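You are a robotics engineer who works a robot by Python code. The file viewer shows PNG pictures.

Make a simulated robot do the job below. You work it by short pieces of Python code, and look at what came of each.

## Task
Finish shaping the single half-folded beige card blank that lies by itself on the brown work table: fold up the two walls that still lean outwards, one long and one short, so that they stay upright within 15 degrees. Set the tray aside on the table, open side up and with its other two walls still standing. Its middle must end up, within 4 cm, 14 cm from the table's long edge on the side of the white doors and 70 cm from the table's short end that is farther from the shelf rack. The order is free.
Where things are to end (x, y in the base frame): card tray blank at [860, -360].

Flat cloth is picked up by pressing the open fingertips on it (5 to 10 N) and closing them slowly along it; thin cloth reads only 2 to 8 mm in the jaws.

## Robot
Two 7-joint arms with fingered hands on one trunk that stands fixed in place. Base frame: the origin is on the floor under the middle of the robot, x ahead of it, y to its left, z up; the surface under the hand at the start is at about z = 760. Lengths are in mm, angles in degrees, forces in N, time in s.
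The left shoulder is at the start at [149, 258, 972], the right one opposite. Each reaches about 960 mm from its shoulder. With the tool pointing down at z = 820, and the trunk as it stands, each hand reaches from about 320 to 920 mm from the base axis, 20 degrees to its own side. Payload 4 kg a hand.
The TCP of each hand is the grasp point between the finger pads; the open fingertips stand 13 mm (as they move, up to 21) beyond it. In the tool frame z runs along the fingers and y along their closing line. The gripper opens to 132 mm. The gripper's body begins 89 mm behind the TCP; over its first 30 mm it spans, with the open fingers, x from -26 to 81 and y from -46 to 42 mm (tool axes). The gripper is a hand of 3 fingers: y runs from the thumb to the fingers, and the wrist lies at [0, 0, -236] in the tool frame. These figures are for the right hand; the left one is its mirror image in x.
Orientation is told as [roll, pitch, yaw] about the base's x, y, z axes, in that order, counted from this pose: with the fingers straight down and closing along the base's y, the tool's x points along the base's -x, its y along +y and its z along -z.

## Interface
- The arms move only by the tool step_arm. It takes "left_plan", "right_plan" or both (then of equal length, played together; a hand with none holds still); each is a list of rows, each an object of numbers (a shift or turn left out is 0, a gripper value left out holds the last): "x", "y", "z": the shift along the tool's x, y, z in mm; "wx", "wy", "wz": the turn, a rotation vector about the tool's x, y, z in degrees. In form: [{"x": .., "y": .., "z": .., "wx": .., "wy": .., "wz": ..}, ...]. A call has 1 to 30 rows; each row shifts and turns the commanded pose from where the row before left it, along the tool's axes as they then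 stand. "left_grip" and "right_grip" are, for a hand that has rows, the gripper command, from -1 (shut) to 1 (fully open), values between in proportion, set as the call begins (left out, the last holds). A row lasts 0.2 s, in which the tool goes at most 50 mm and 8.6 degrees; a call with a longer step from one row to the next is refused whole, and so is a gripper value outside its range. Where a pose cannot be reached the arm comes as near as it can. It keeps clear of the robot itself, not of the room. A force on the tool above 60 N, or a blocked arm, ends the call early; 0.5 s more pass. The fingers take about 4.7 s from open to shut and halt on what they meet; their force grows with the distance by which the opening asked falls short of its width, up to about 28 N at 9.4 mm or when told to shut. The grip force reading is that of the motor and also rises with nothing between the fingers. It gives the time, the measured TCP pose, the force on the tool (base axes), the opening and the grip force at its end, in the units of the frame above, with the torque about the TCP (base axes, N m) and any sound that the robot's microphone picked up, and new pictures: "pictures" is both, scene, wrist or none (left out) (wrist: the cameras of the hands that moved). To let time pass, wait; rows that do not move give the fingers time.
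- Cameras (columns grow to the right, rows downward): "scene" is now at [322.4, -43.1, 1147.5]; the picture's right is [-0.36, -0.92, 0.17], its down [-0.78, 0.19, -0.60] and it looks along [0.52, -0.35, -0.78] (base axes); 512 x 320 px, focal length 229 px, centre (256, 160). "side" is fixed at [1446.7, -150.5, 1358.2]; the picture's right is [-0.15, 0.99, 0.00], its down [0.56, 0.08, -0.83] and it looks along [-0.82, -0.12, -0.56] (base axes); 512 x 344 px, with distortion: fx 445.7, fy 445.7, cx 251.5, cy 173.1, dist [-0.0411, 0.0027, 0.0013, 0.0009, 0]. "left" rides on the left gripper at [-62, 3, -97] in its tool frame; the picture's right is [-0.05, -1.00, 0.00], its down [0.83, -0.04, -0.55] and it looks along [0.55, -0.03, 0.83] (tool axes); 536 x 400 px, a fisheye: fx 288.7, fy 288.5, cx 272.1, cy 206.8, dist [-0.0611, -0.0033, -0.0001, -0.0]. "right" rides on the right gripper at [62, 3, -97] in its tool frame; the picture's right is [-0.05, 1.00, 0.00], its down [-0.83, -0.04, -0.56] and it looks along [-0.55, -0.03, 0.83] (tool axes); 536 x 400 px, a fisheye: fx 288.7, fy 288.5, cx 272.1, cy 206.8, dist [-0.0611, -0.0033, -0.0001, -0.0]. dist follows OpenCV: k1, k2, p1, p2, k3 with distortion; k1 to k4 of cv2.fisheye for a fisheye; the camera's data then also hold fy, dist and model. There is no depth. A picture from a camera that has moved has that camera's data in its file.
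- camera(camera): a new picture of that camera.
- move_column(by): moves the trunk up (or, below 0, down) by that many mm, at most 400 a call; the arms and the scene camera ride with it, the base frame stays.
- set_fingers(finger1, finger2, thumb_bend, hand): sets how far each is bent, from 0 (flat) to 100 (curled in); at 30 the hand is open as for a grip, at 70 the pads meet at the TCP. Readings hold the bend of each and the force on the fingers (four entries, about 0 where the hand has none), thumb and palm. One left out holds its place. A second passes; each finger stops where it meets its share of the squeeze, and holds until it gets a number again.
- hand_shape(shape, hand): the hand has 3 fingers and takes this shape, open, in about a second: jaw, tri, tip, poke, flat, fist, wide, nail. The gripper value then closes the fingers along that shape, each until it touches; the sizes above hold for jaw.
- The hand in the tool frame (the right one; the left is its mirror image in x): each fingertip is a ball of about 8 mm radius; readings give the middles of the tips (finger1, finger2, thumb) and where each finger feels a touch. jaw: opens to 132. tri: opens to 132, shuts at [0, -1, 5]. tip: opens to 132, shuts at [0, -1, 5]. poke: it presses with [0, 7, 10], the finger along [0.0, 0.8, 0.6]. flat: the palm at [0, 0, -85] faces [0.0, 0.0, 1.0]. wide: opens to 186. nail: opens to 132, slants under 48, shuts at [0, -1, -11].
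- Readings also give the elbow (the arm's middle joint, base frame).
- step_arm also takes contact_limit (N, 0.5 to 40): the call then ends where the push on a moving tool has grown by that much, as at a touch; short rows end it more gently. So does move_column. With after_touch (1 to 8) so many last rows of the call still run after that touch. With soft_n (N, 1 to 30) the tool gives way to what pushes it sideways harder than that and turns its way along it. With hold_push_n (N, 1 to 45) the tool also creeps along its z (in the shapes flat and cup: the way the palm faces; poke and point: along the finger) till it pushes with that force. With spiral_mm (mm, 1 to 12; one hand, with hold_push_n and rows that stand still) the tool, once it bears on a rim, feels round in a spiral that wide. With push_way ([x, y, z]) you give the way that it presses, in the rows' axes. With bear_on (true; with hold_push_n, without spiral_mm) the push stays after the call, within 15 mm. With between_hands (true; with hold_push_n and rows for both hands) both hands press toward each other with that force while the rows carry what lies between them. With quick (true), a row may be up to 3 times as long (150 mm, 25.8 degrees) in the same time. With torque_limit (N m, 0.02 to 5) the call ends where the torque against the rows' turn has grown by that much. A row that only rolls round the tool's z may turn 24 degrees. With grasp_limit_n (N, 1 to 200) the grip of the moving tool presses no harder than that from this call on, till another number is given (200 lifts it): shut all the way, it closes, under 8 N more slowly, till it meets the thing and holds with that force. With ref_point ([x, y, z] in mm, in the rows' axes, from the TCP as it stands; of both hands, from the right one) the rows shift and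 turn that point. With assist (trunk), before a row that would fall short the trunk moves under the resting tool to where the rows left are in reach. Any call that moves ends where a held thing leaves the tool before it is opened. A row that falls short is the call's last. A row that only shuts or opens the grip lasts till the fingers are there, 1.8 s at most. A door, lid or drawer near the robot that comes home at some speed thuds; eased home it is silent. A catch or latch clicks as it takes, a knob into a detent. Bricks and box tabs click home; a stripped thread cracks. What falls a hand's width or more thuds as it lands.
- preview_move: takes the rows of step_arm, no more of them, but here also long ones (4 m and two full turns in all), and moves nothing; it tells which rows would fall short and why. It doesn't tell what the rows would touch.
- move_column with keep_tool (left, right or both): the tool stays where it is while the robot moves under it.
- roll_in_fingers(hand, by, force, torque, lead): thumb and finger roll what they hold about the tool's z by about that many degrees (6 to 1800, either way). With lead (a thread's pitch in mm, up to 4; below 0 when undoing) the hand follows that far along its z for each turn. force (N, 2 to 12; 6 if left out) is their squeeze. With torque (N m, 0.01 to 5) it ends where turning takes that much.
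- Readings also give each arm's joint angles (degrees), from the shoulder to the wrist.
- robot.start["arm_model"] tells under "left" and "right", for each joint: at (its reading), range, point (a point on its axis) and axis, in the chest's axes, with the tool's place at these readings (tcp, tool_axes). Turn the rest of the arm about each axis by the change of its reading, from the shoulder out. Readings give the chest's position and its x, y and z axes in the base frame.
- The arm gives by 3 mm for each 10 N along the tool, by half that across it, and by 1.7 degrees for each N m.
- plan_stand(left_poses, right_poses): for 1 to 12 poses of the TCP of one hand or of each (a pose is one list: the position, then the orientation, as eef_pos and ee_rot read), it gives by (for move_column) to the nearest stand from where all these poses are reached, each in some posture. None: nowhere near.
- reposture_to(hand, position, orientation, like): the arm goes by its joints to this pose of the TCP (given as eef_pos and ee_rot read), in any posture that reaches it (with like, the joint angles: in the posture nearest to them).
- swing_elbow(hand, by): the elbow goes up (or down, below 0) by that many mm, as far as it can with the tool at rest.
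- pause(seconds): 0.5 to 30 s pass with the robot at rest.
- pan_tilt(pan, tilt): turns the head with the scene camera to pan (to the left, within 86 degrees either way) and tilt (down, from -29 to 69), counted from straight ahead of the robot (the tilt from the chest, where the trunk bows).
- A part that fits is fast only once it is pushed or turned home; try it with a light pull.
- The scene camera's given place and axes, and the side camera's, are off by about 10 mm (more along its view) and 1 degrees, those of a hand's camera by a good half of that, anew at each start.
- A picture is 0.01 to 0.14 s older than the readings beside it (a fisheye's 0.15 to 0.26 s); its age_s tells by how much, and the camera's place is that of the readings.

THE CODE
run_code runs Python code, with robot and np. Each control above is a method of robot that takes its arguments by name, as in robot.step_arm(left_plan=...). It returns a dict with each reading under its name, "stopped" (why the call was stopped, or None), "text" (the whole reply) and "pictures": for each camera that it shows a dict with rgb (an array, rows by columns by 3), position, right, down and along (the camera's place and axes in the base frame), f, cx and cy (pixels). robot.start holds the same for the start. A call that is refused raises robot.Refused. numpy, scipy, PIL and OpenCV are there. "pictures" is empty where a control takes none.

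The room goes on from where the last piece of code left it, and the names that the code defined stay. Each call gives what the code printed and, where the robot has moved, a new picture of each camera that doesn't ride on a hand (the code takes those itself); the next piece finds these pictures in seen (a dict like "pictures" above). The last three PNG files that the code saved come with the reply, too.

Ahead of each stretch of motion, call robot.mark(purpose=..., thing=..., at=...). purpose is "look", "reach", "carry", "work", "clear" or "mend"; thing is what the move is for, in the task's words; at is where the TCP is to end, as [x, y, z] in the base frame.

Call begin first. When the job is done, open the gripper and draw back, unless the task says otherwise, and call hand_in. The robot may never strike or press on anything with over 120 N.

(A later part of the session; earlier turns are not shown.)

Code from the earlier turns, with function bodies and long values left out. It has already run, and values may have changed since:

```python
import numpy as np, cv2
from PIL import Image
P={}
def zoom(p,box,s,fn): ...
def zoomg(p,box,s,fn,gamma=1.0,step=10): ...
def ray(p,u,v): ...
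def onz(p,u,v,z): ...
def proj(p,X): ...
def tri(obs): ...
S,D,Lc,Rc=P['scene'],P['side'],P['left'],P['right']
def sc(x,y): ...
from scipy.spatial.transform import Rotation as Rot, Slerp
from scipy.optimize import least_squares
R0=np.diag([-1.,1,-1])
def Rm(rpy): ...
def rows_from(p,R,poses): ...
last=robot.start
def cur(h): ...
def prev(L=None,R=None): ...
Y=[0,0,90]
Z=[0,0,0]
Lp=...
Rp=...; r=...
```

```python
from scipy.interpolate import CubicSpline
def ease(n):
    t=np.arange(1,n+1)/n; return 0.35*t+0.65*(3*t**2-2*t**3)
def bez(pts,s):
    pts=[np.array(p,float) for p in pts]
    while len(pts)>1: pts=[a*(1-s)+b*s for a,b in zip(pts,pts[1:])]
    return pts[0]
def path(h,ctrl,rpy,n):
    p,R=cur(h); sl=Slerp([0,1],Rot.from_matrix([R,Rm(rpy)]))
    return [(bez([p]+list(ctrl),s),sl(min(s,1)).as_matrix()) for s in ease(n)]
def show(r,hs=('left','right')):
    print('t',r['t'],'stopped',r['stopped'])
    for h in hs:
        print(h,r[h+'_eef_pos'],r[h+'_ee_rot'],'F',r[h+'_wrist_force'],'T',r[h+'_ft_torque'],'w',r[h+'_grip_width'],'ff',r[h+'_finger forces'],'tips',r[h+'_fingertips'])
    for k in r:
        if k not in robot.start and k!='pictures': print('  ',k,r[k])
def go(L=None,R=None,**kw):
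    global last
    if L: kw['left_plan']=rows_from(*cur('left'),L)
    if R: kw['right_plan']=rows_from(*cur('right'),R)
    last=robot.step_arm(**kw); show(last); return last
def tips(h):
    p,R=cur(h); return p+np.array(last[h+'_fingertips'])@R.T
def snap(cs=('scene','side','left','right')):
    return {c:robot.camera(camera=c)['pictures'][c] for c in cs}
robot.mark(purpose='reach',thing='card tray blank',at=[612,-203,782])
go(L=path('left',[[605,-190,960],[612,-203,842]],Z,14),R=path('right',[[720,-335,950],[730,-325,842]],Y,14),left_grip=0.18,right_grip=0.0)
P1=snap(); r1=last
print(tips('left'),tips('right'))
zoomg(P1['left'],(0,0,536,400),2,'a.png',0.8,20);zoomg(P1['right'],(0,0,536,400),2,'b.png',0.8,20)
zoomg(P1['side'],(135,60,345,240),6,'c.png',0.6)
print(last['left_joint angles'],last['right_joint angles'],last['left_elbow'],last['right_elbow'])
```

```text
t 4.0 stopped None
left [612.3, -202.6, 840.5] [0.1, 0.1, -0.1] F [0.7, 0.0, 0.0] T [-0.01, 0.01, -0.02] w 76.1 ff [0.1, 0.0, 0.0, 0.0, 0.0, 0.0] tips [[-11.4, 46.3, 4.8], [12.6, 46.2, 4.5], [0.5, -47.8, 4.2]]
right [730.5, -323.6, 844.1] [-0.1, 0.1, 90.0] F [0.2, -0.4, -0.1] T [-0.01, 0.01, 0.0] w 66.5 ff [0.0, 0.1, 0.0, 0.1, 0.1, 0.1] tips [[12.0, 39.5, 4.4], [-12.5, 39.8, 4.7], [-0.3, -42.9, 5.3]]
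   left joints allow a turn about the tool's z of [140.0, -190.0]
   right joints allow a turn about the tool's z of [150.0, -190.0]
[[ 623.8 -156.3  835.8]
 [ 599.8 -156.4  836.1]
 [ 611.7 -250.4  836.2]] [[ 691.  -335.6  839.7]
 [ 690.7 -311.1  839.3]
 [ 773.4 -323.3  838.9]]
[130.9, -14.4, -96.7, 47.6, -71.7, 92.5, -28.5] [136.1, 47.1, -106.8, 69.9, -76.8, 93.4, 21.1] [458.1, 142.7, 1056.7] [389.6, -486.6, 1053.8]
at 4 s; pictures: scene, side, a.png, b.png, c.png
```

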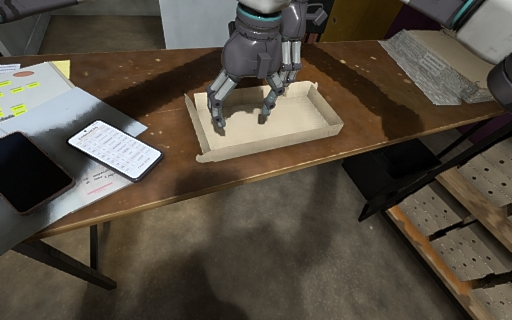

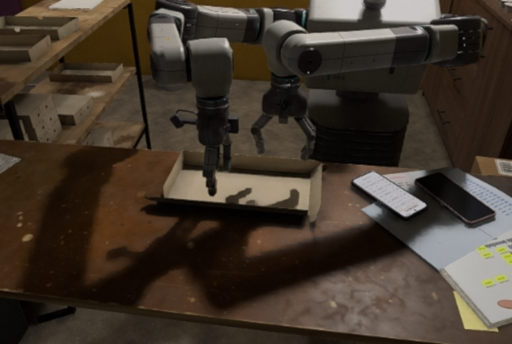

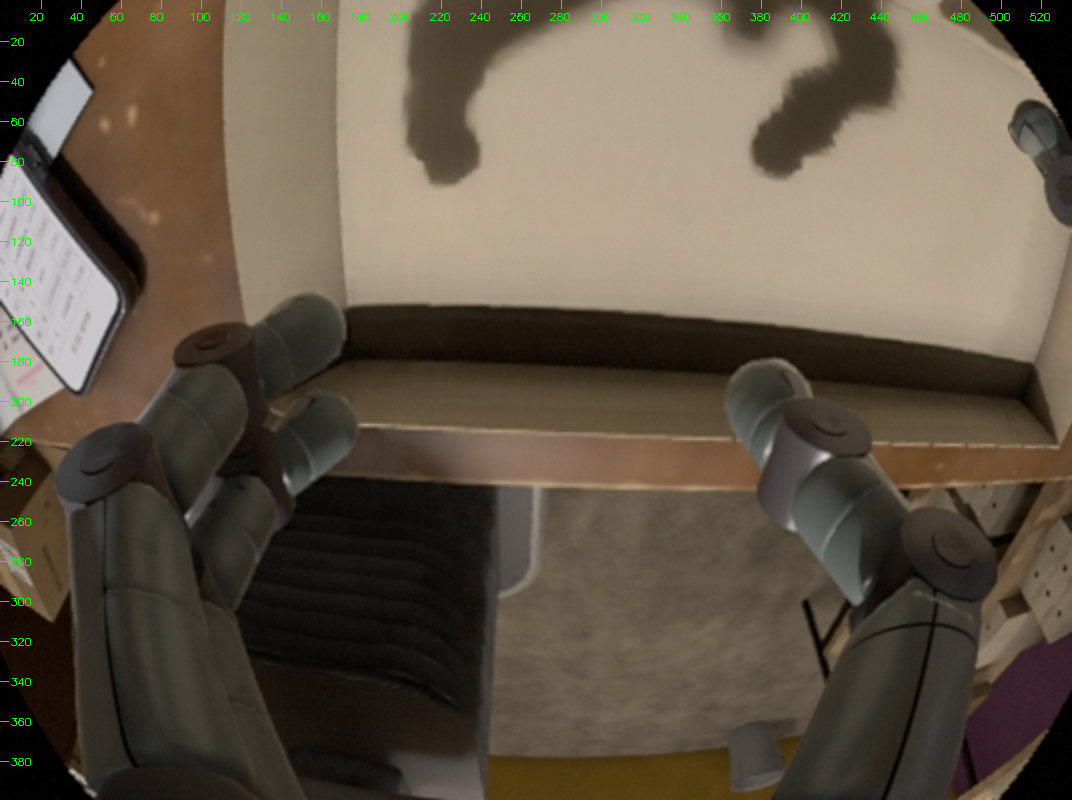

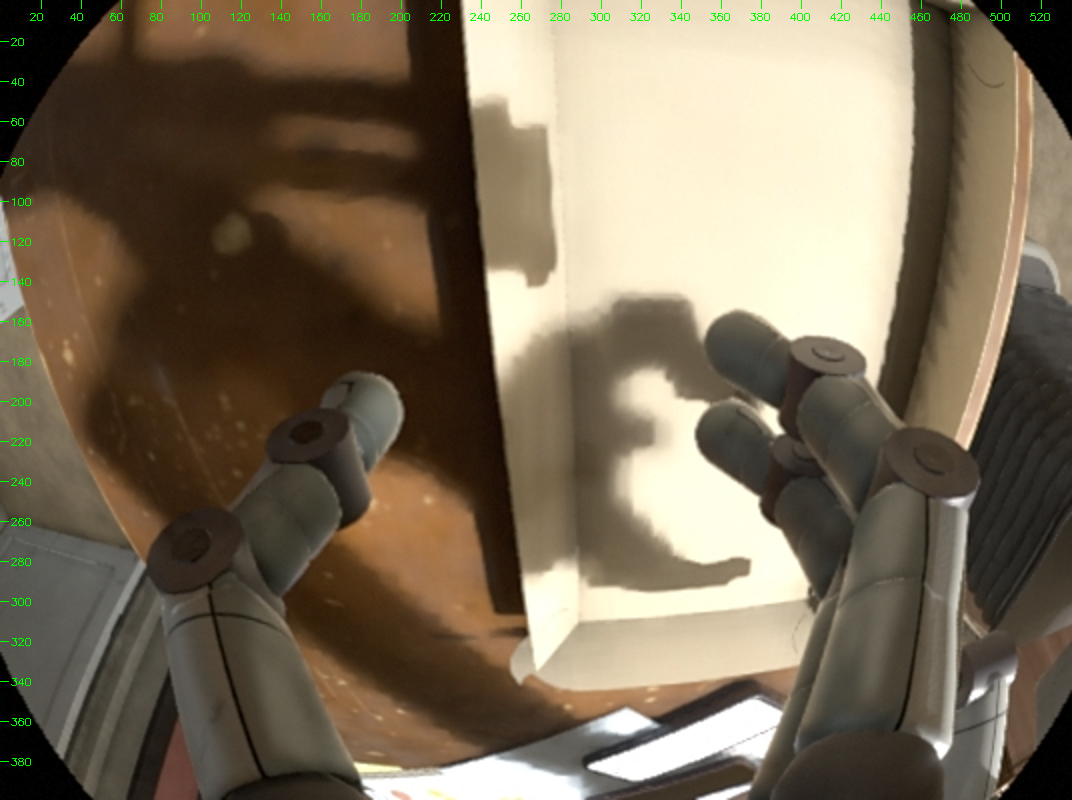

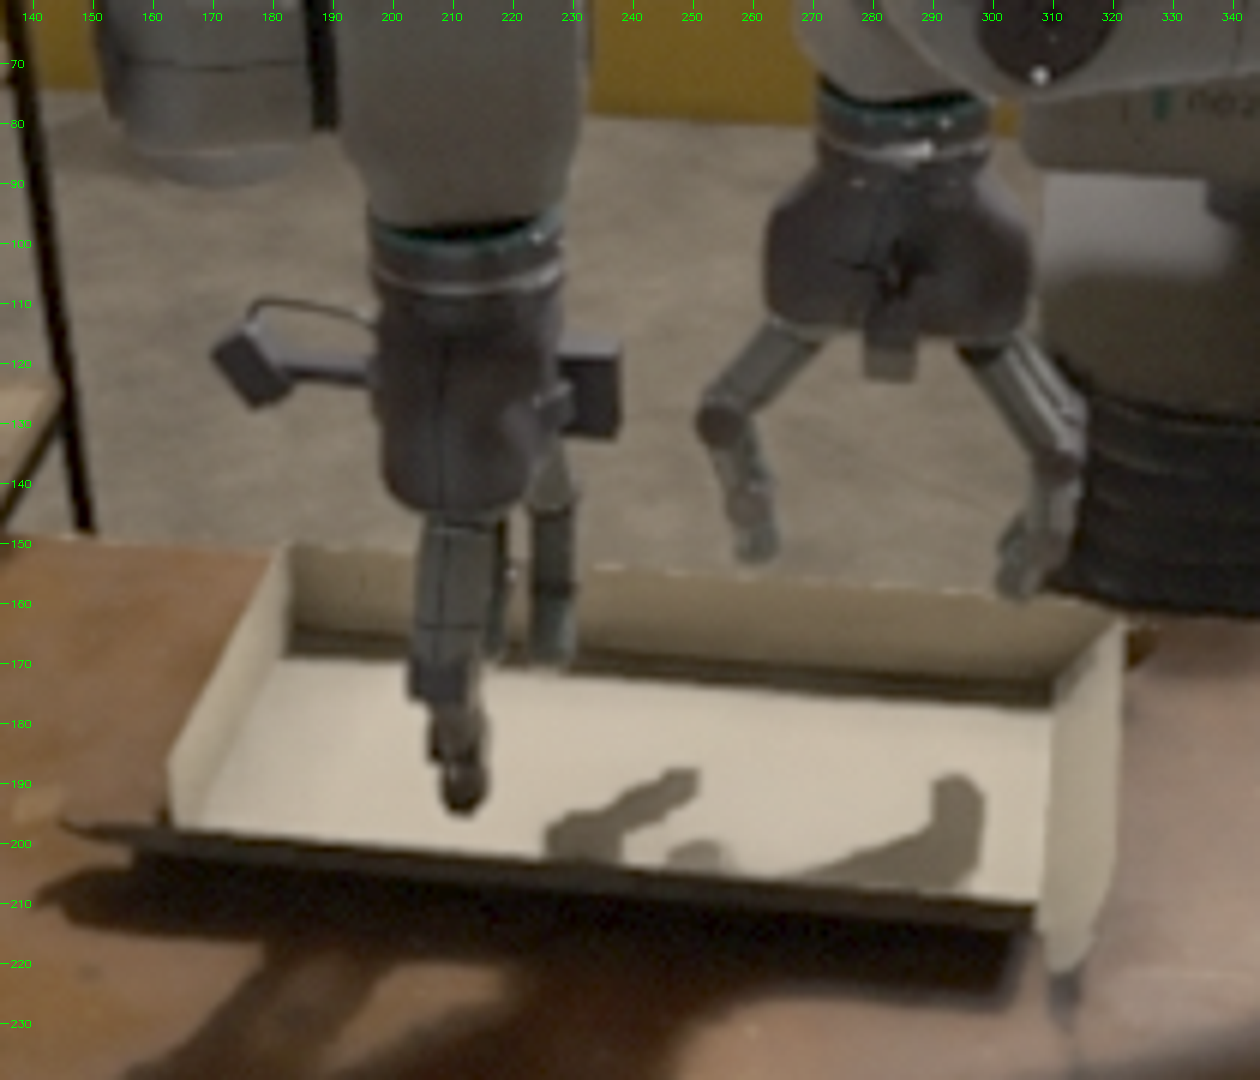

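```python
def adj(p,e):
    q=dict(p); M=np.stack([p['right'],p['down'],p['along']],1)
    q['position']=p['position']+M@e[:3]; M2=M@Rot.from_rotvec(e[3:],degrees=True).as_matrix()
    q['right'],q['down'],q['along']=M2.T; return q
def model(t):
    cx,cy,yaw,a,b,H,z,tn,tf,tl,tr=t
    Rz=Rot.from_euler('z',yaw,degrees=True).as_matrix(); c=np.array([cx,cy,z]); E={}
    for n,A,B,o,th in [('n',(-a,-b),(-a,b),(-1,0),tn),('f',(a,-b),(a,b),(1,0),tf),('l',(-a,b),(a,b),(0,1),tl),('r',(-a,-b),(a,-b),(0,-1),tr)]:
        A=np.array([*A,0.]);B=np.array([*B,0.]);th=np.radians(th);u=H*np.array([o[0]*np.sin(th),o[1]*np.sin(th),np.cos(th)])
        E[n+'h']=(c+Rz@A,c+Rz@B);E[n+'t']=(c+Rz@(A+u),c+Rz@(B+u))
    return E
def resid(p,obs,E):
    out=[]
    for k,(u,v) in obs:
        o,d=ray(p,u,v)
        if isinstance(k,str) and len(k)==2:
            A,B=E[k];n=np.cross(A-o,B-o);out.append(p['f']*d@n/np.linalg.norm(n))
        else:
            X=E[k[:2]][int(k[2])] if isinstance(k,str) else k
            w=1 if isinstance(k,str) else min(1,np.linalg.norm(X-o)/300)
            out+=list(w*(proj(p,X)[0]-[u,v]))
    return out
def O(d,s=1,o=(0,0)):
    return [(k,(o[0]+(x+0.5)/s-0.5,o[1]+(y+0.5)/s-0.5)) for k,l in d.items() for x,y in l]
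def T(X,l,s=1,o=(0,0)): return [(a,(o[0]+(xy[0]+0.5)/s-0.5,o[1]+(xy[1]+0.5)/s-0.5)) for a,xy in zip(X,l) if xy]
tl1,tr1=tips('left'),tips('right')
views=[('right',P1['right'],O(dict(ft=[(461,2),(470,130),(486,270),(502,420),(522,575)],ft1=[(535,670)],fh=[(552,20),(566,260),(573,430),(578,570)],fh1=[(579,622)],lh=[(700,612),(805,601)],lt=[(580,690),(700,681),(800,667)],nt=[(1016,55),(1013,200),(990,340),(962,435)],nh=[(950,30),(948,200),(925,340),(905,415)]),2)+T(tr1,[(740,346),(728,432),(363,412)],2)),
('left',P1['left'],O(dict(lh=[(336,20),(338,170),(345,290)],lt=[(224,20),(226,170),(243,315)],nh=[(360,359),(600,367),(900,388)],nh0=[(1020,398)],nt=[(370,425),(600,433),(900,443)],nt0=[(1057,444)]),2)+T(tl1,[(311,329),(326,424),(768,400)],2)),
('right',Rc,O(dict(nt0=[(250.8,107.8)],nh0=[(252.5,99.2)],ft0=[(261,229.3)],ft=[(330,226),(408,220.7)],fh=[(280,202),(400,197.5)],nt=[(340,105.2),(440,111.5)],nh=[(340,96.5),(440,103.7)],lh=[(462,122),(454,170)],lt=[(485.5,120),(474,180)]))),
('left',Lc,O(dict(nt=[(440,103.5),(480,115.5),(520,130.5)],nh=[(440,99.5),(480,111.5)],fh=[(480,19),(518,46)],lt=[(428.5,10),(424.5,60)]))),
('side',D,O(dict(nt0=[(182.3,150.3)],nh0=[(182.8,164)],nt=[(240,154),(300,158.3)],nh=[(300,172.5)],ft=[(180,198.5),(240,204)],ft1=[(307.3,210)],fh1=[(307.3,214.5)],lh=[(309.7,180),(308.3,205)],lt=[(321.7,170),(320.5,200)],rt=[(163,186)]))+T(tr1,[None,(551,644),(461,790)],6,(135,60))+T(tl1,[(1018,578),None,(757,542)],6,(135,60))),
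('scene',S,O(dict(nt0=[(1046,351)],nh0=[(1005,416)],ft0=[(825,96)],ft1=[(145,172)],fh0=[(823,185)],fh1=[(163,275)],nh=[(280,579),(640,497)],nt=[(260,506),(640,428)],lh=[(243,505)],lt=[(197,528),(100,240)],rh=[(950,358)],rt=[(900,180)]),6,(170,65)))]
names=['right','left','side','scene'];sig={'right':(4,.5),'left':(4,.5),'side':(10,1),'scene':(10,1)}
def fun(x):
    E=model(x[:11]);out=[(x[6]-761)/4]
    for c,p,ob in views:
        i=11+6*names.index(c);out+=resid(adj(p,x[i:i+6]),ob,E)
    for j,c in enumerate(names):
        e=x[11+6*j:17+6*j];out+=list(e[:3]/sig[c][0])+list(e[3:]/sig[c][1])
    return np.array(out)
x0=np.r_[654,-288,0,76,152,40,761,0,40,30,0,np.zeros(24)]
s=least_squares(fun,x0,loss='soft_l1');t0=s.x[:11];cal={c:s.x[11+6*j:17+6*j] for j,c in enumerate(names)}
print(t0,np.sqrt(np.diag(np.linalg.inv(s.jac.T@s.jac)))[:11],cal,np.sqrt(np.mean(s.fun**2)),np.abs(s.fun).max())
for k,v in model(t0).items(): print(k,v)
def overlay(c,p,t,fn,box=None,s=2,gamma=0.8):
    h,w=p['rgb'].shape[:2];box=box or (0,0,w,h)
    zoomg(p,box,s,fn,gamma,20 if s<4 else 10);a=np.array(Image.open(fn));q=adj(p,cal[c])
    for k,(A,B) in model(t).items():
        X=np.linspace(A,B,25);X=X[(X-q['position'])@q['along']>5]
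        if len(X):
            for u,v in proj(q,X): cv2.circle(a,(int((u-box[0]+.5)*s),int((v-box[1]+.5)*s)),1,(255,0,0) if k[1]=='t' else (0,80,255),-1)
    Image.fromarray(a).save(fn)
overlay('right',P1['right'],t0,'a.png');overlay('left',P1['left'],t0,'b.png')
```

```text
[ 649.7 -289.5   -0.    74.8  152.5   38.7  760.8    0.3   36.    37.5
   -1.1] [0.6 0.7 0.2 0.5 0.7 0.6 1.2 0.8 1.  1.7 4. ] {'right': array([-1. , -1.7, -0.4,  0.1, -0.2,  0.3]), 'left': array([ 3.4, -0.1,  5.8, -0.2, -0.1,  0.4]), 'side': array([ 5.6, -0.2, 10. , -0.3,  0.1,  0.4]), 'scene': array([ 9.6, 10.4, 11.3, -0.7,  0.2,  0.8])} 0.6226114842418191 2.7834703557710627
nh (array([ 574.8, -442. ,  760.8]), array([ 574.9, -137. ,  760.8]))
nt (array([ 574.6, -442. ,  799.5]), array([ 574.7, -137. ,  799.5]))
fh (array([ 724.5, -442. ,  760.8]), array([ 724.6, -137.1,  760.8]))
ft (array([ 747.2, -442.1,  792.2]), array([ 747.3, -137.1,  792.2]))
lh (array([ 574.9, -137. ,  760.8]), array([ 724.6, -137.1,  760.8]))
lt (array([ 574.9, -113.5,  791.6]), array([ 724.6, -113.6,  791.6]))
rh (array([ 574.8, -442. ,  760.8]), array([ 724.5, -442. ,  760.8]))
rt (array([ 574.8, -441.2,  799.5]), array([ 724.5, -441.3,  799.5]))
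at 4 s; pictures: a.png, b.png
```

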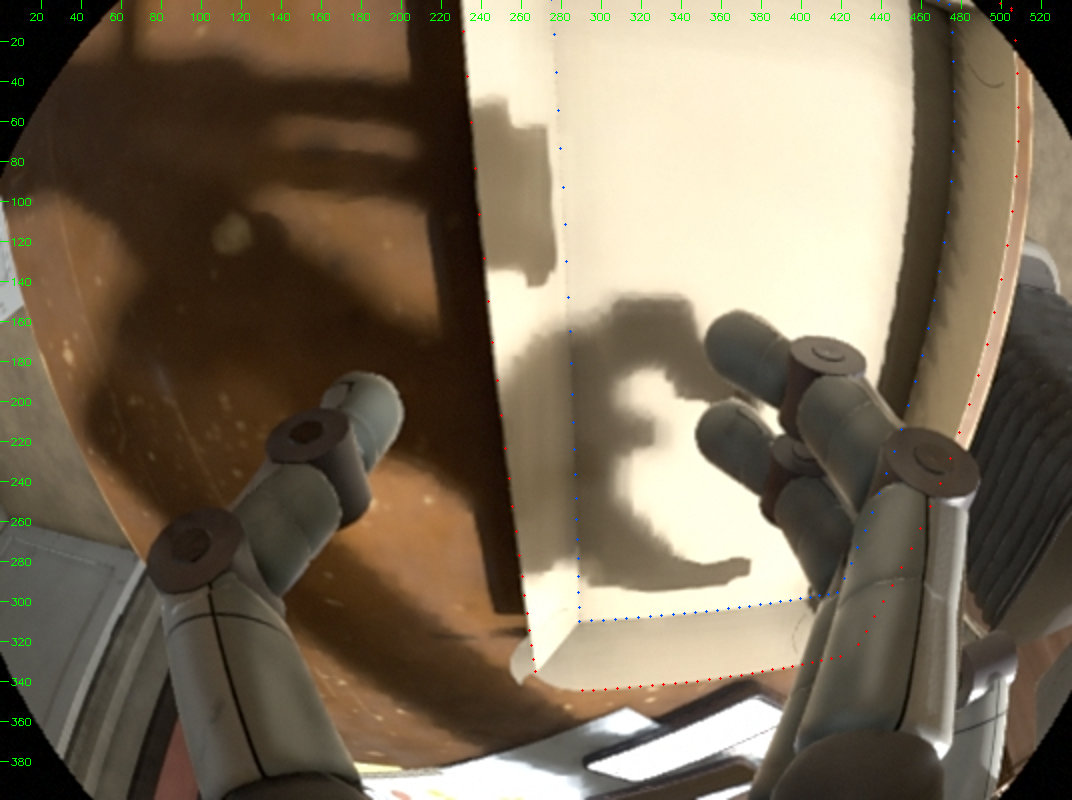

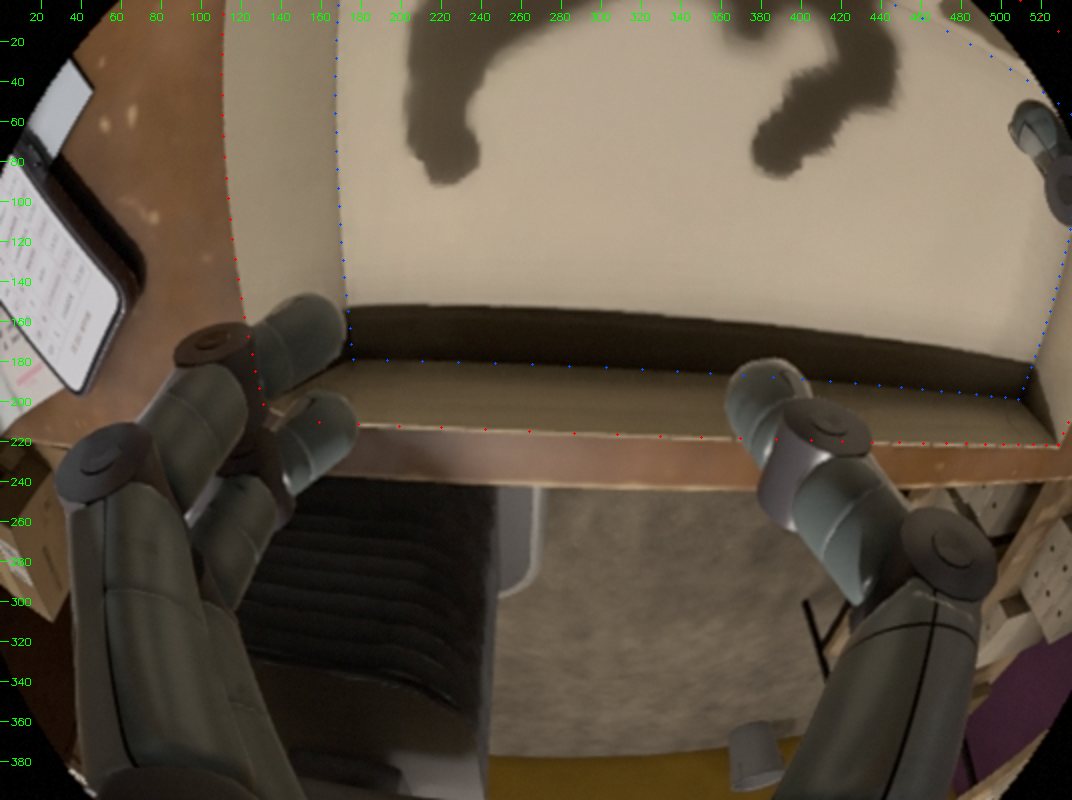

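```python
robot.mark(purpose='reach',thing='card tray blank',at=[612,-206,774])
go(L=path('left',[[612,-206,779]],Z,6),R=path('right',[[720,-324,815],[718,-324,788]],Y,6))
robot.mark(purpose='work',thing='card tray blank (hold its floor down)',at=[612,-206,773])
last=robot.step_arm(left_plan=[{}]*5,hold_push_n=10,bear_on=True);show(last)
print(tips('left'),tips('right'))
P2=snap()
overlay('right',P2['right'],t0,'a.png');overlay('left',P2['left'],t0,'b.png')
```

```text
t 6.4 stopped None
left [611.2, -204.8, 780.3] [0.0, -0.2, 0.0] F [0.1, -0.8, 0.5] T [0.01, -0.03, 0.01] w 76.1 ff [0.1, 0.0, 0.1, 0.0, 0.1, 0.0] tips [[-11.4, 46.3, 4.8], [12.6, 46.2, 4.5], [0.5, -47.8, 4.2]]
right [717.2, -323.4, 789.1] [-0.1, 0.1, 90.0] F [-0.1, 0.8, -0.3] T [-0.02, -0.01, 0.01] w 66.5 ff [0.0, 0.0, 0.0, 0.0, 0.0, 0.0] tips [[12.0, 39.5, 4.4], [-12.5, 39.8, 4.7], [-0.3, -42.9, 5.3]]
   left joints allow a turn about the tool's z of [140.0, -200.0]
   right joints allow a turn about the tool's z of [150.0, -190.0]
t 7.9 stopped None
left [611.7, -204.8, 774.7] [0.4, -0.4, -0.1] F [1.3, -1.1, 12.6] T [0.31, 0.01, -0.02] w 77.6 ff [4.7, 5.0, 0.1, 0.1, 3.0, 0.1] tips [[-12.4, 47.0, 4.4], [12.2, 47.1, 5.7], [0.6, -46.9, 3.9]]
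right [716.8, -323.4, 788.9] [-0.1, 0.1, 90.0] F [-0.2, 0.1, 0.2] T [0.04, -0.02, -0.03] w 66.5 ff [0.0, 0.1, 0.0, 0.0, 0.0, 0.0] tips [[12.0, 39.5, 4.4], [-12.5, 39.8, 4.7], [-0.3, -42.9, 5.3]]
   left_mean force [0.89, 0.03, 7.02]
   left_still pressing with 10
   left_touch [[-9.8, 48.7, 14.2], [13.2, 48.6, 13.9], [1.6, -53.6, 13.8]]
   right_mean force [-0.09, 0.0, 0.01]
   left joints allow a turn about the tool's z of [140.0, -200.0]
[[ 624.2 -157.8  770.7]
 [ 599.6 -157.6  769.2]
 [ 611.  -251.7  770.5]] [[ 677.3 -335.4  784.5]
 [ 677.  -310.9  784.1]
 [ 759.7 -323.1  783.7]]
at 8 s; pictures: scene, side, a.png, b.png
```

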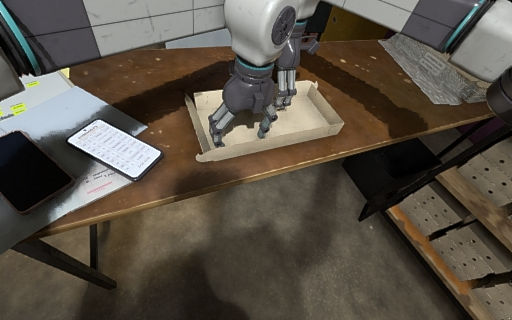

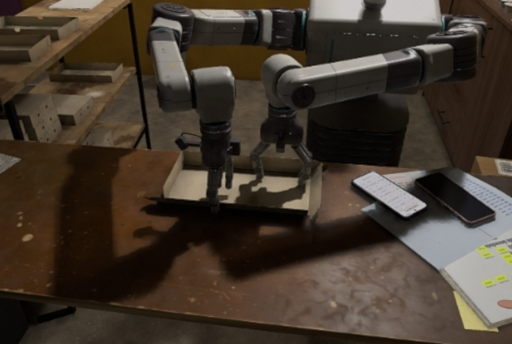

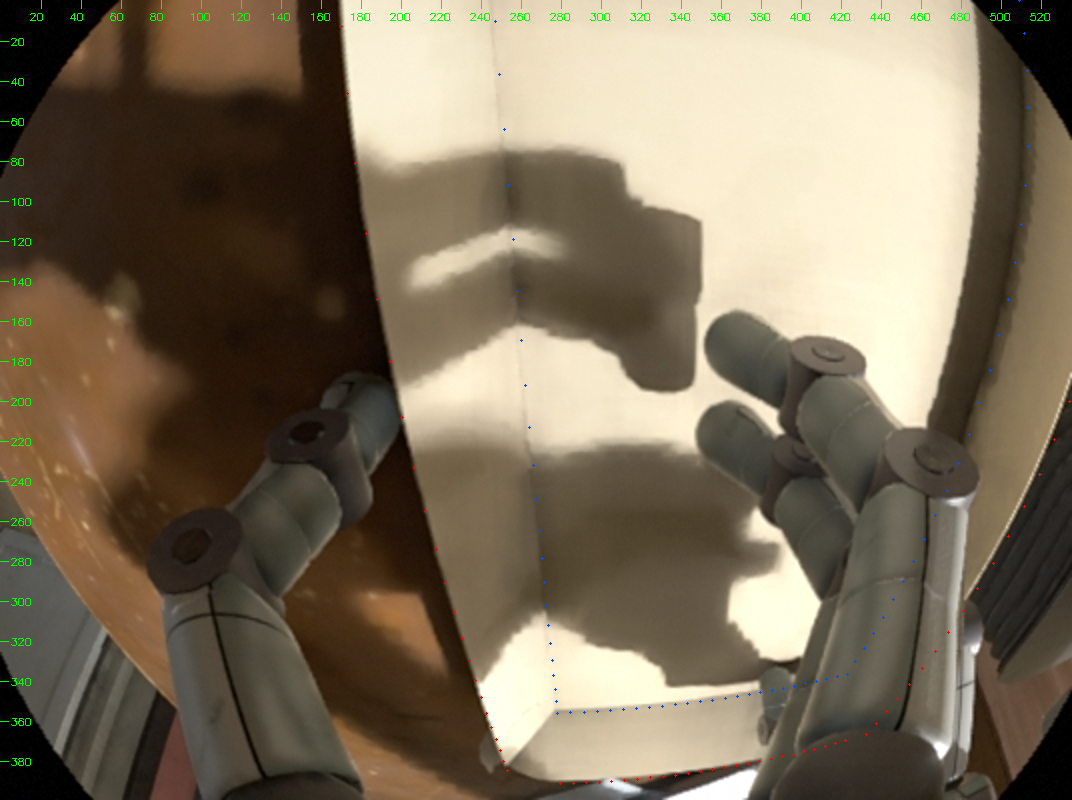

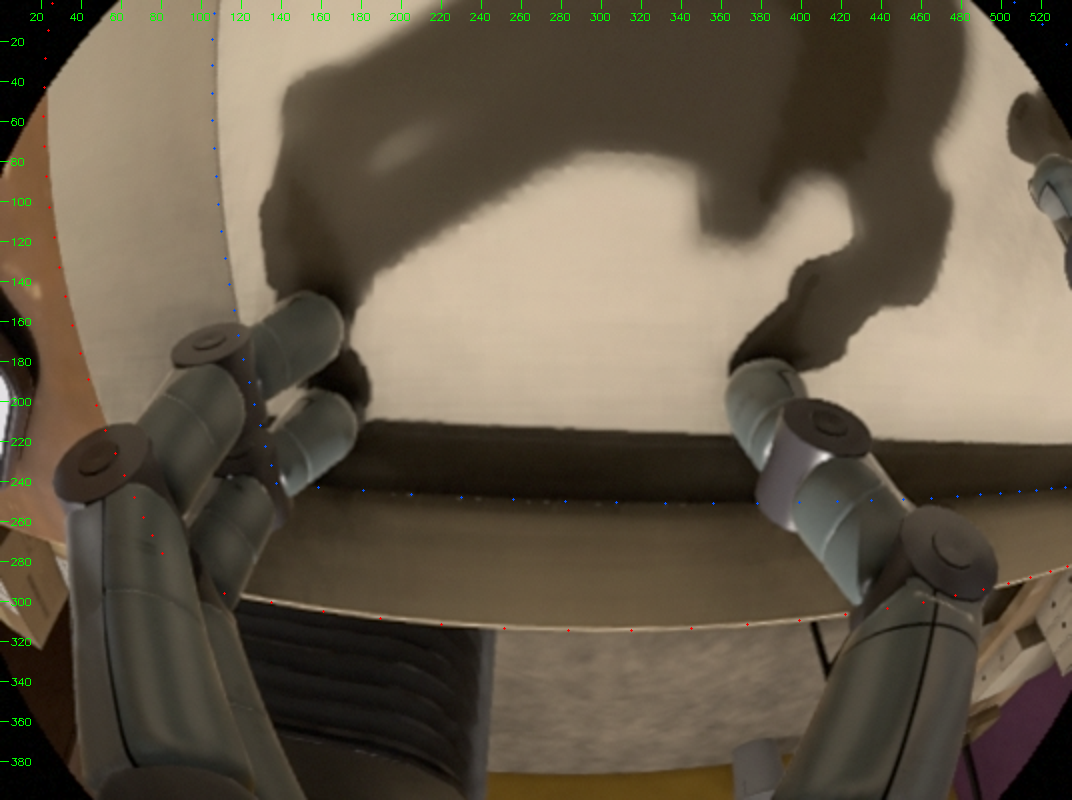

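```python
def arc(th,s=31,n=9):
    a=np.radians(th); return s*np.sin(a)+n*np.cos(a), s*np.cos(a)-n*np.sin(a)
def farpose(th,s=31,n=9,hx=724.5):
    o,z=arc(th,s,n); return (np.array([hx+o-42.9,-323.5,761+z+5.3]),Rm(Y))
pl=[farpose(33,35,10),farpose(24,33,9.5),farpose(15,32),farpose(6),farpose(-3),farpose(-10),farpose(-15)]
robot.mark(purpose='work',thing='long wall of the card tray blank',at=[float(v) for v in pl[-1][0]])
go(R=pl,contact_limit=8)
print(tips('right'))
P3=snap()
t=t0.copy();t[8]=-15
overlay('right',P3['right'],t,'a.png');overlay('left',P3['left'],t,'b.png');overlay('side',P3['side'],t,'c.png',(135,135,345,240),6,0.5)
```

```text
t 10.0 stopped None
left [611.0, -204.7, 774.5] [0.4, -0.3, -0.1] F [-2.7, -1.8, 10.9] T [0.36, 0.1, 0.06] w 78.5 ff [1.6, 7.4, 0.1, 0.0, 1.1, 0.0] tips [[-12.4, 47.0, 4.4], [11.5, 47.9, 5.2], [-0.6, -47.9, 3.5]]
right [684.2, -325.6, 798.0] [0.2, -0.1, 89.8] F [2.7, -1.9, -0.9] T [0.0, -0.01, -0.05] w 67.0 ff [0.0, 0.0, 0.0, 0.0, 2.8, 0.1] tips [[12.0, 39.5, 4.4], [-12.5, 39.8, 4.7], [-0.1, -44.5, 4.1]]
   left_still pressing with 10
   left_touch [[-10.9, 49.1, 13.9], [11.7, 50.5, 13.8], [0.8, -53.2, 12.9]]
   right_touch [None, None, [0.6, -37.1, 3.4]]
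   right joints allow a turn about the tool's z of [150.0, -190.0]
   heard thud
[[ 644.6 -337.5  793.7]
 [ 644.4 -313.   793.5]
 [ 728.7 -325.6  793.7]]
at 10 s; pictures: scene, side, a.png, b.png, c.png
```

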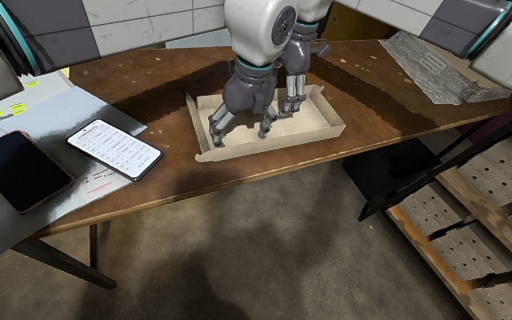

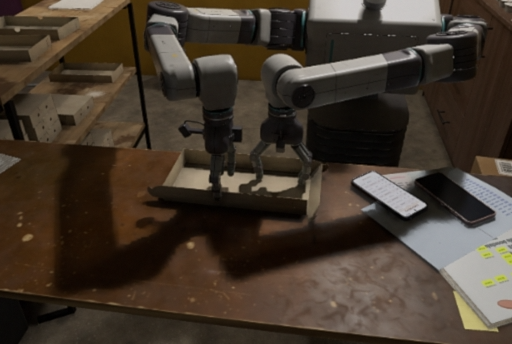

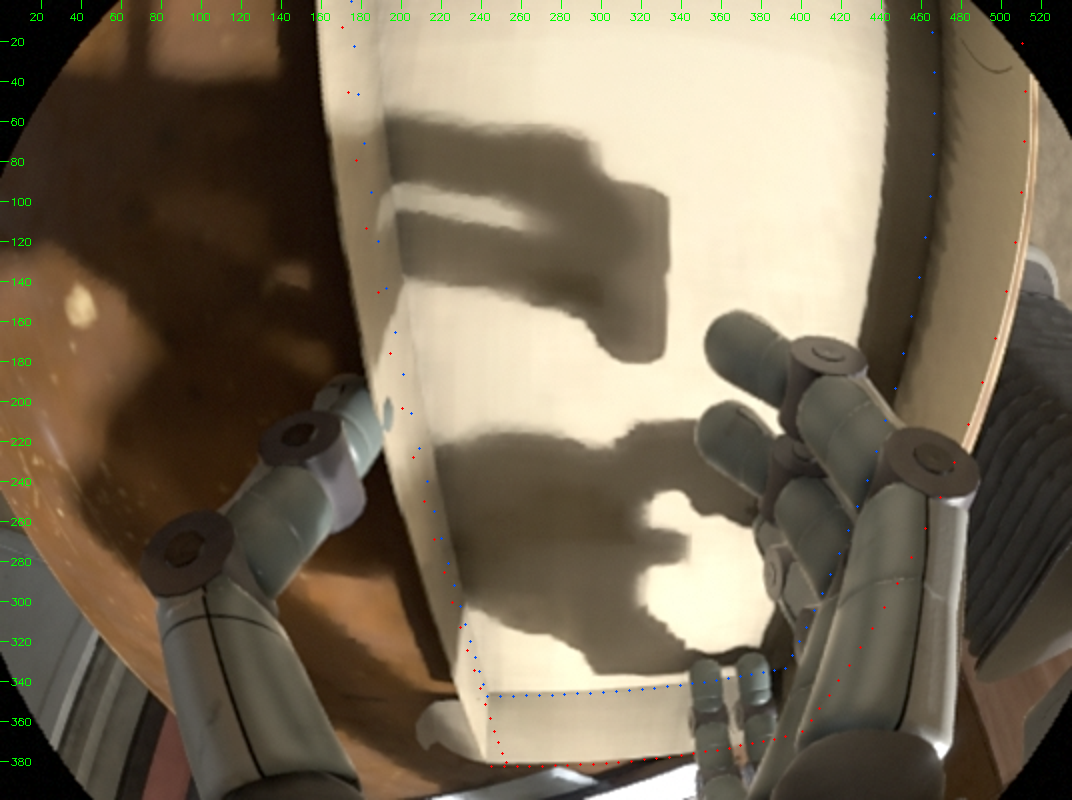

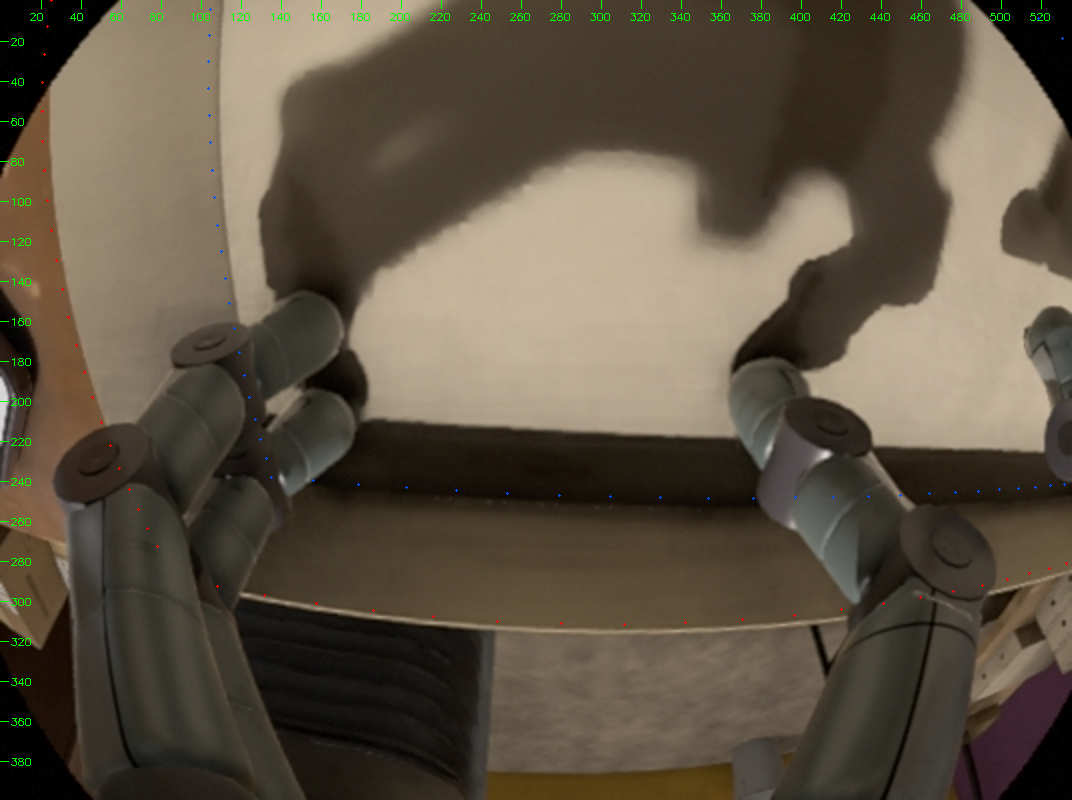

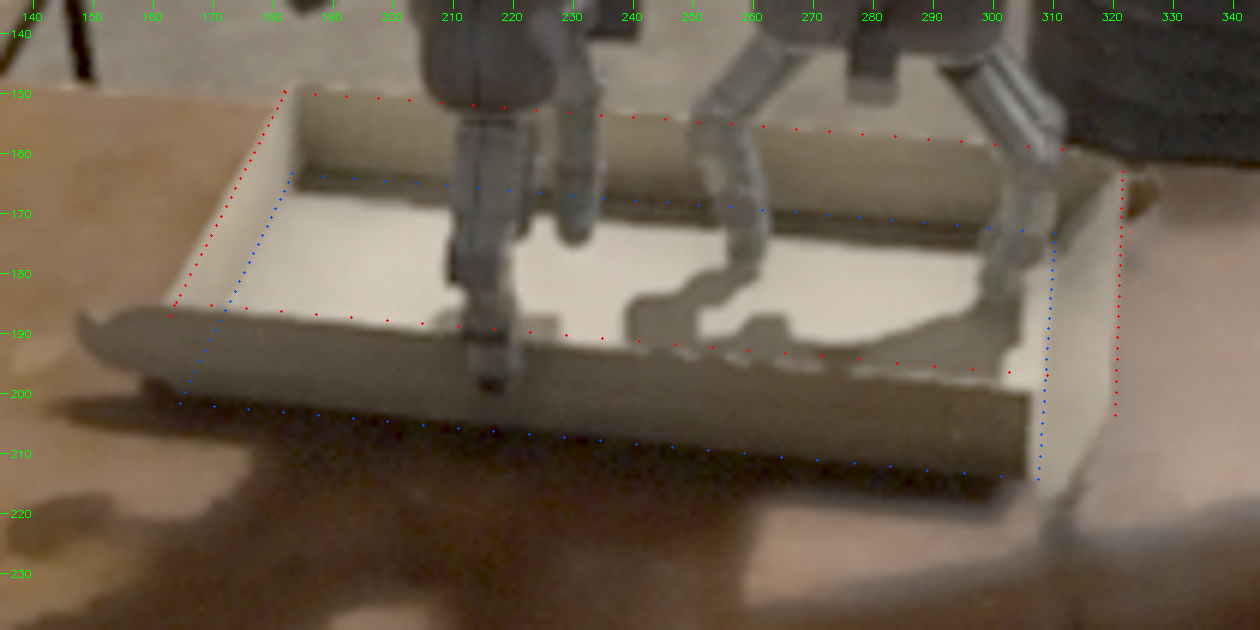

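```python
def fit(views,tinit,free,prior=None):
    def f(x):
        t=tinit.copy();t[free]=x;E=model(t);out=[]
        for c,p,ob in views: out+=resid(adj(p,cal[c]),ob,E)
        return np.r_[out,(x-tinit[free])/50]
    s=least_squares(f,tinit[free],loss='soft_l1');t=tinit.copy();t[free]=s.x
    print('fit',t,'sd',np.sqrt(np.diag(np.linalg.inv(s.jac.T@s.jac))),'rms',np.sqrt(np.mean(s.fun**2)));return t
v=[('right',P3['right'],O(dict(ft=[(317,3),(326,150),(345,280),(400,500),(455,680)],ft1=[(486,760)],fh=[(379,20),(388,130),(405,280),(437,480),(464,605)],fh1=[(487,693)],lh=[(600,690),(680,684)],nt=[(1034,100),(1030,200),(1000,345),(972,430)],nh=[(940,30),(940,200),(915,345)]),2)),
('left',P3['left'],O(dict(lh=[(221,20),(219,150),(236,310)],nt=[(250,595),(450,622),(650,631),(840,620)],nh=[(450,496),(700,506)]),2)),
('side',P3['side'],O(dict(nt0=[(299,82)],ft1=[(1032,393)],ft=[(180,307),(400,330),(700,358)],fh1=[(1030,478)]),6,(135,135)))]
t3=fit(v,t0,[0,1,2,7,8])
overlay('right',P3['right'],t3,'a.png');overlay('scene',P3['scene'],t3,'b.png',(170,65,360,180),6);overlay('side',P3['side'],t3,'c.png',(135,135,345,240),6,0.5)
print(last['text'])
```

```text
fit [ 645.8 -291.7   -1.    74.8  152.5   38.7  760.8   -0.8   -0.1   37.5
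   -1.1] sd [0.3 0.3 0.1 0.7 0.6] rms 0.9691205701569284
t: 10.0
left_eef_pos: [611.0, -204.7, 774.5]
left_ee_rot: [0.4, -0.3, -0.1]
left_wrist_force: [-2.7, -1.8, 10.9]
left_still pressing with: 10
left_ft_torque: [0.36, 0.1, 0.06]
left_grip_width: 78.5
left_grasp_force: 0.0
left_shape: jaw
left_bend: [46.0, 46.0, 46.0]
left_finger forces: [1.6, 7.4, 0.1, 0.0, 1.1, 0.0]
left_fingertips: [[-12.4, 47.0, 4.4], [11.5, 47.9, 5.2], [-0.6, -47.9, 3.5]]
left_touch: [[-10.9, 49.1, 13.9], [11.7, 50.5, 13.8], [0.8, -53.2, 12.9]]
left_joint angles: [125.8, -14.5, -99.7, 49.8, -74.7, 87.3, -27.1]
left_elbow: [466.4, 145.9, 1023.8]
right_eef_pos: [684.2, -325.6, 798.0]
right_ee_rot: [0.2, -0.1, 89.8]
right_wrist_force: [2.7, -1.9, -0.9]
right_ft_torque: [0.0, -0.01, -0.05]
right_grip_width: 67.0
right_grasp_force: 0.1
right_shape: jaw
right_bend: [50.0, 50.0, 49.0]
right_finger forces: [0.0, 0.0, 0.0, 0.0, 2.8, 0.1]
right_fingertips: [[12.0, 39.5, 4.4], [-12.5, 39.8, 4.7], [-0.1, -44.5, 4.1]]
right_touch: [-, -, [0.6, -37.1, 3.4]]
right_joint angles: [135.5, 54.8, -109.0, 83.0, -78.3, 89.3, 26.4]
right_elbow: [360.8, -514.7, 1039.2]
right joints allow a turn about the tool's z of: [150.0, -190.0]
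trunk travel left (down, up): [-46.0, 416.0]
chest position: [119.1, -2.3, 986.4]
chest axes: [[0.9023, 0.0009, -0.431], [0.0001, 1.0, 0.0023], [0.431, -0.0021, 0.9023]]
head pan, tilt: [-23.5, 29.0]
heard: thud
at 10 s; pictures: a.png, b.png, c.png
```

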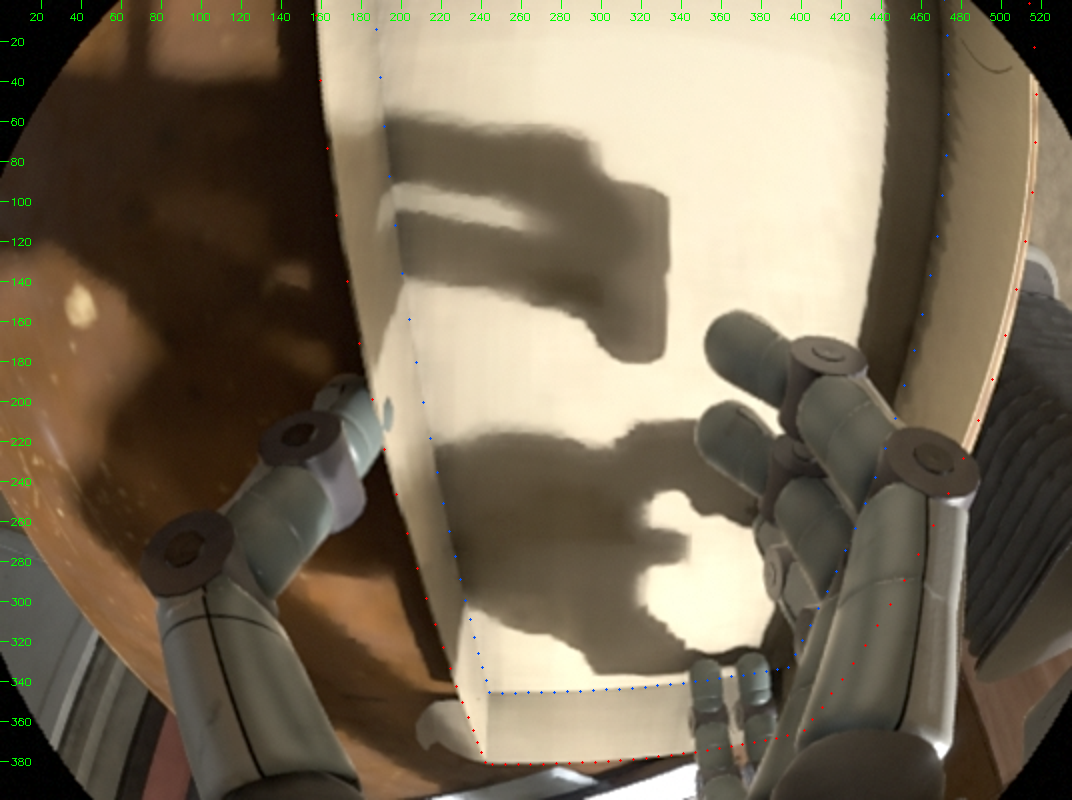

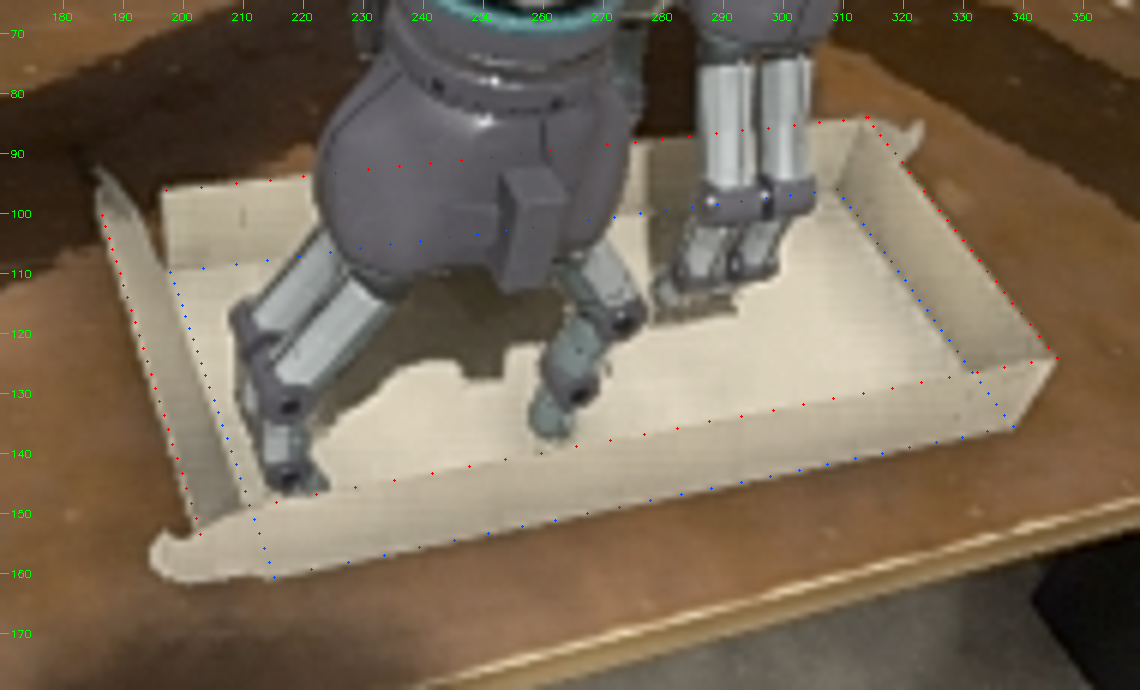

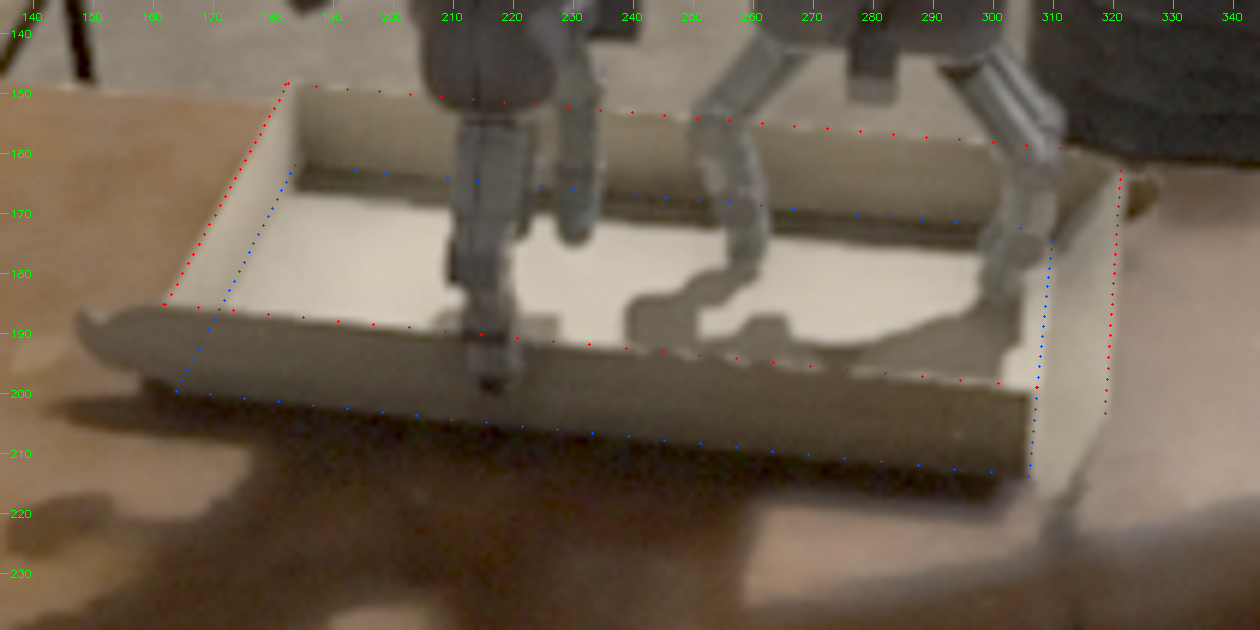

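```python
robot.mark(purpose='clear',thing='long wall of the card tray blank',at=[686,-328,824])
go(R=path('right',[[697,-326,799],[697,-326,818],[686,-328,824]],Y,6))
P4=snap()
overlay('right',P4['right'],t3,'a.png');overlay('side',P4['side'],t3,'c.png',(135,135,345,240),6,0.5)
```

```text
t 11.7 stopped None
left [611.1, -204.4, 774.6] [0.5, -0.3, 0.0] F [-2.0, -0.4, 10.5] T [0.36, 0.02, 0.05] w 78.6 ff [4.5, 4.5, 0.1, 0.0, 1.6, 0.0] tips [[-12.4, 47.0, 4.4], [11.8, 47.0, 4.6], [-0.6, -47.9, 3.5]]
right [684.7, -326.6, 824.9] [-0.1, 0.0, 90.0] F [-0.3, 0.0, 0.4] T [0.03, 0.06, -0.01] w 65.0 ff [0.0, 0.0, 0.1, 0.0, 0.0, 0.1] tips [[12.0, 39.5, 4.4], [-12.5, 39.8, 4.7], [-0.4, -41.7, 3.7]]
   left_still pressing with 10
   left_touch [[-11.9, 49.5, 14.4], [11.6, 48.3, 14.2], [2.0, -54.3, 13.1]]
   right joints allow a turn about the tool's z of [150.0, -190.0]
at 12 s; pictures: scene, side, a.png, c.png
```

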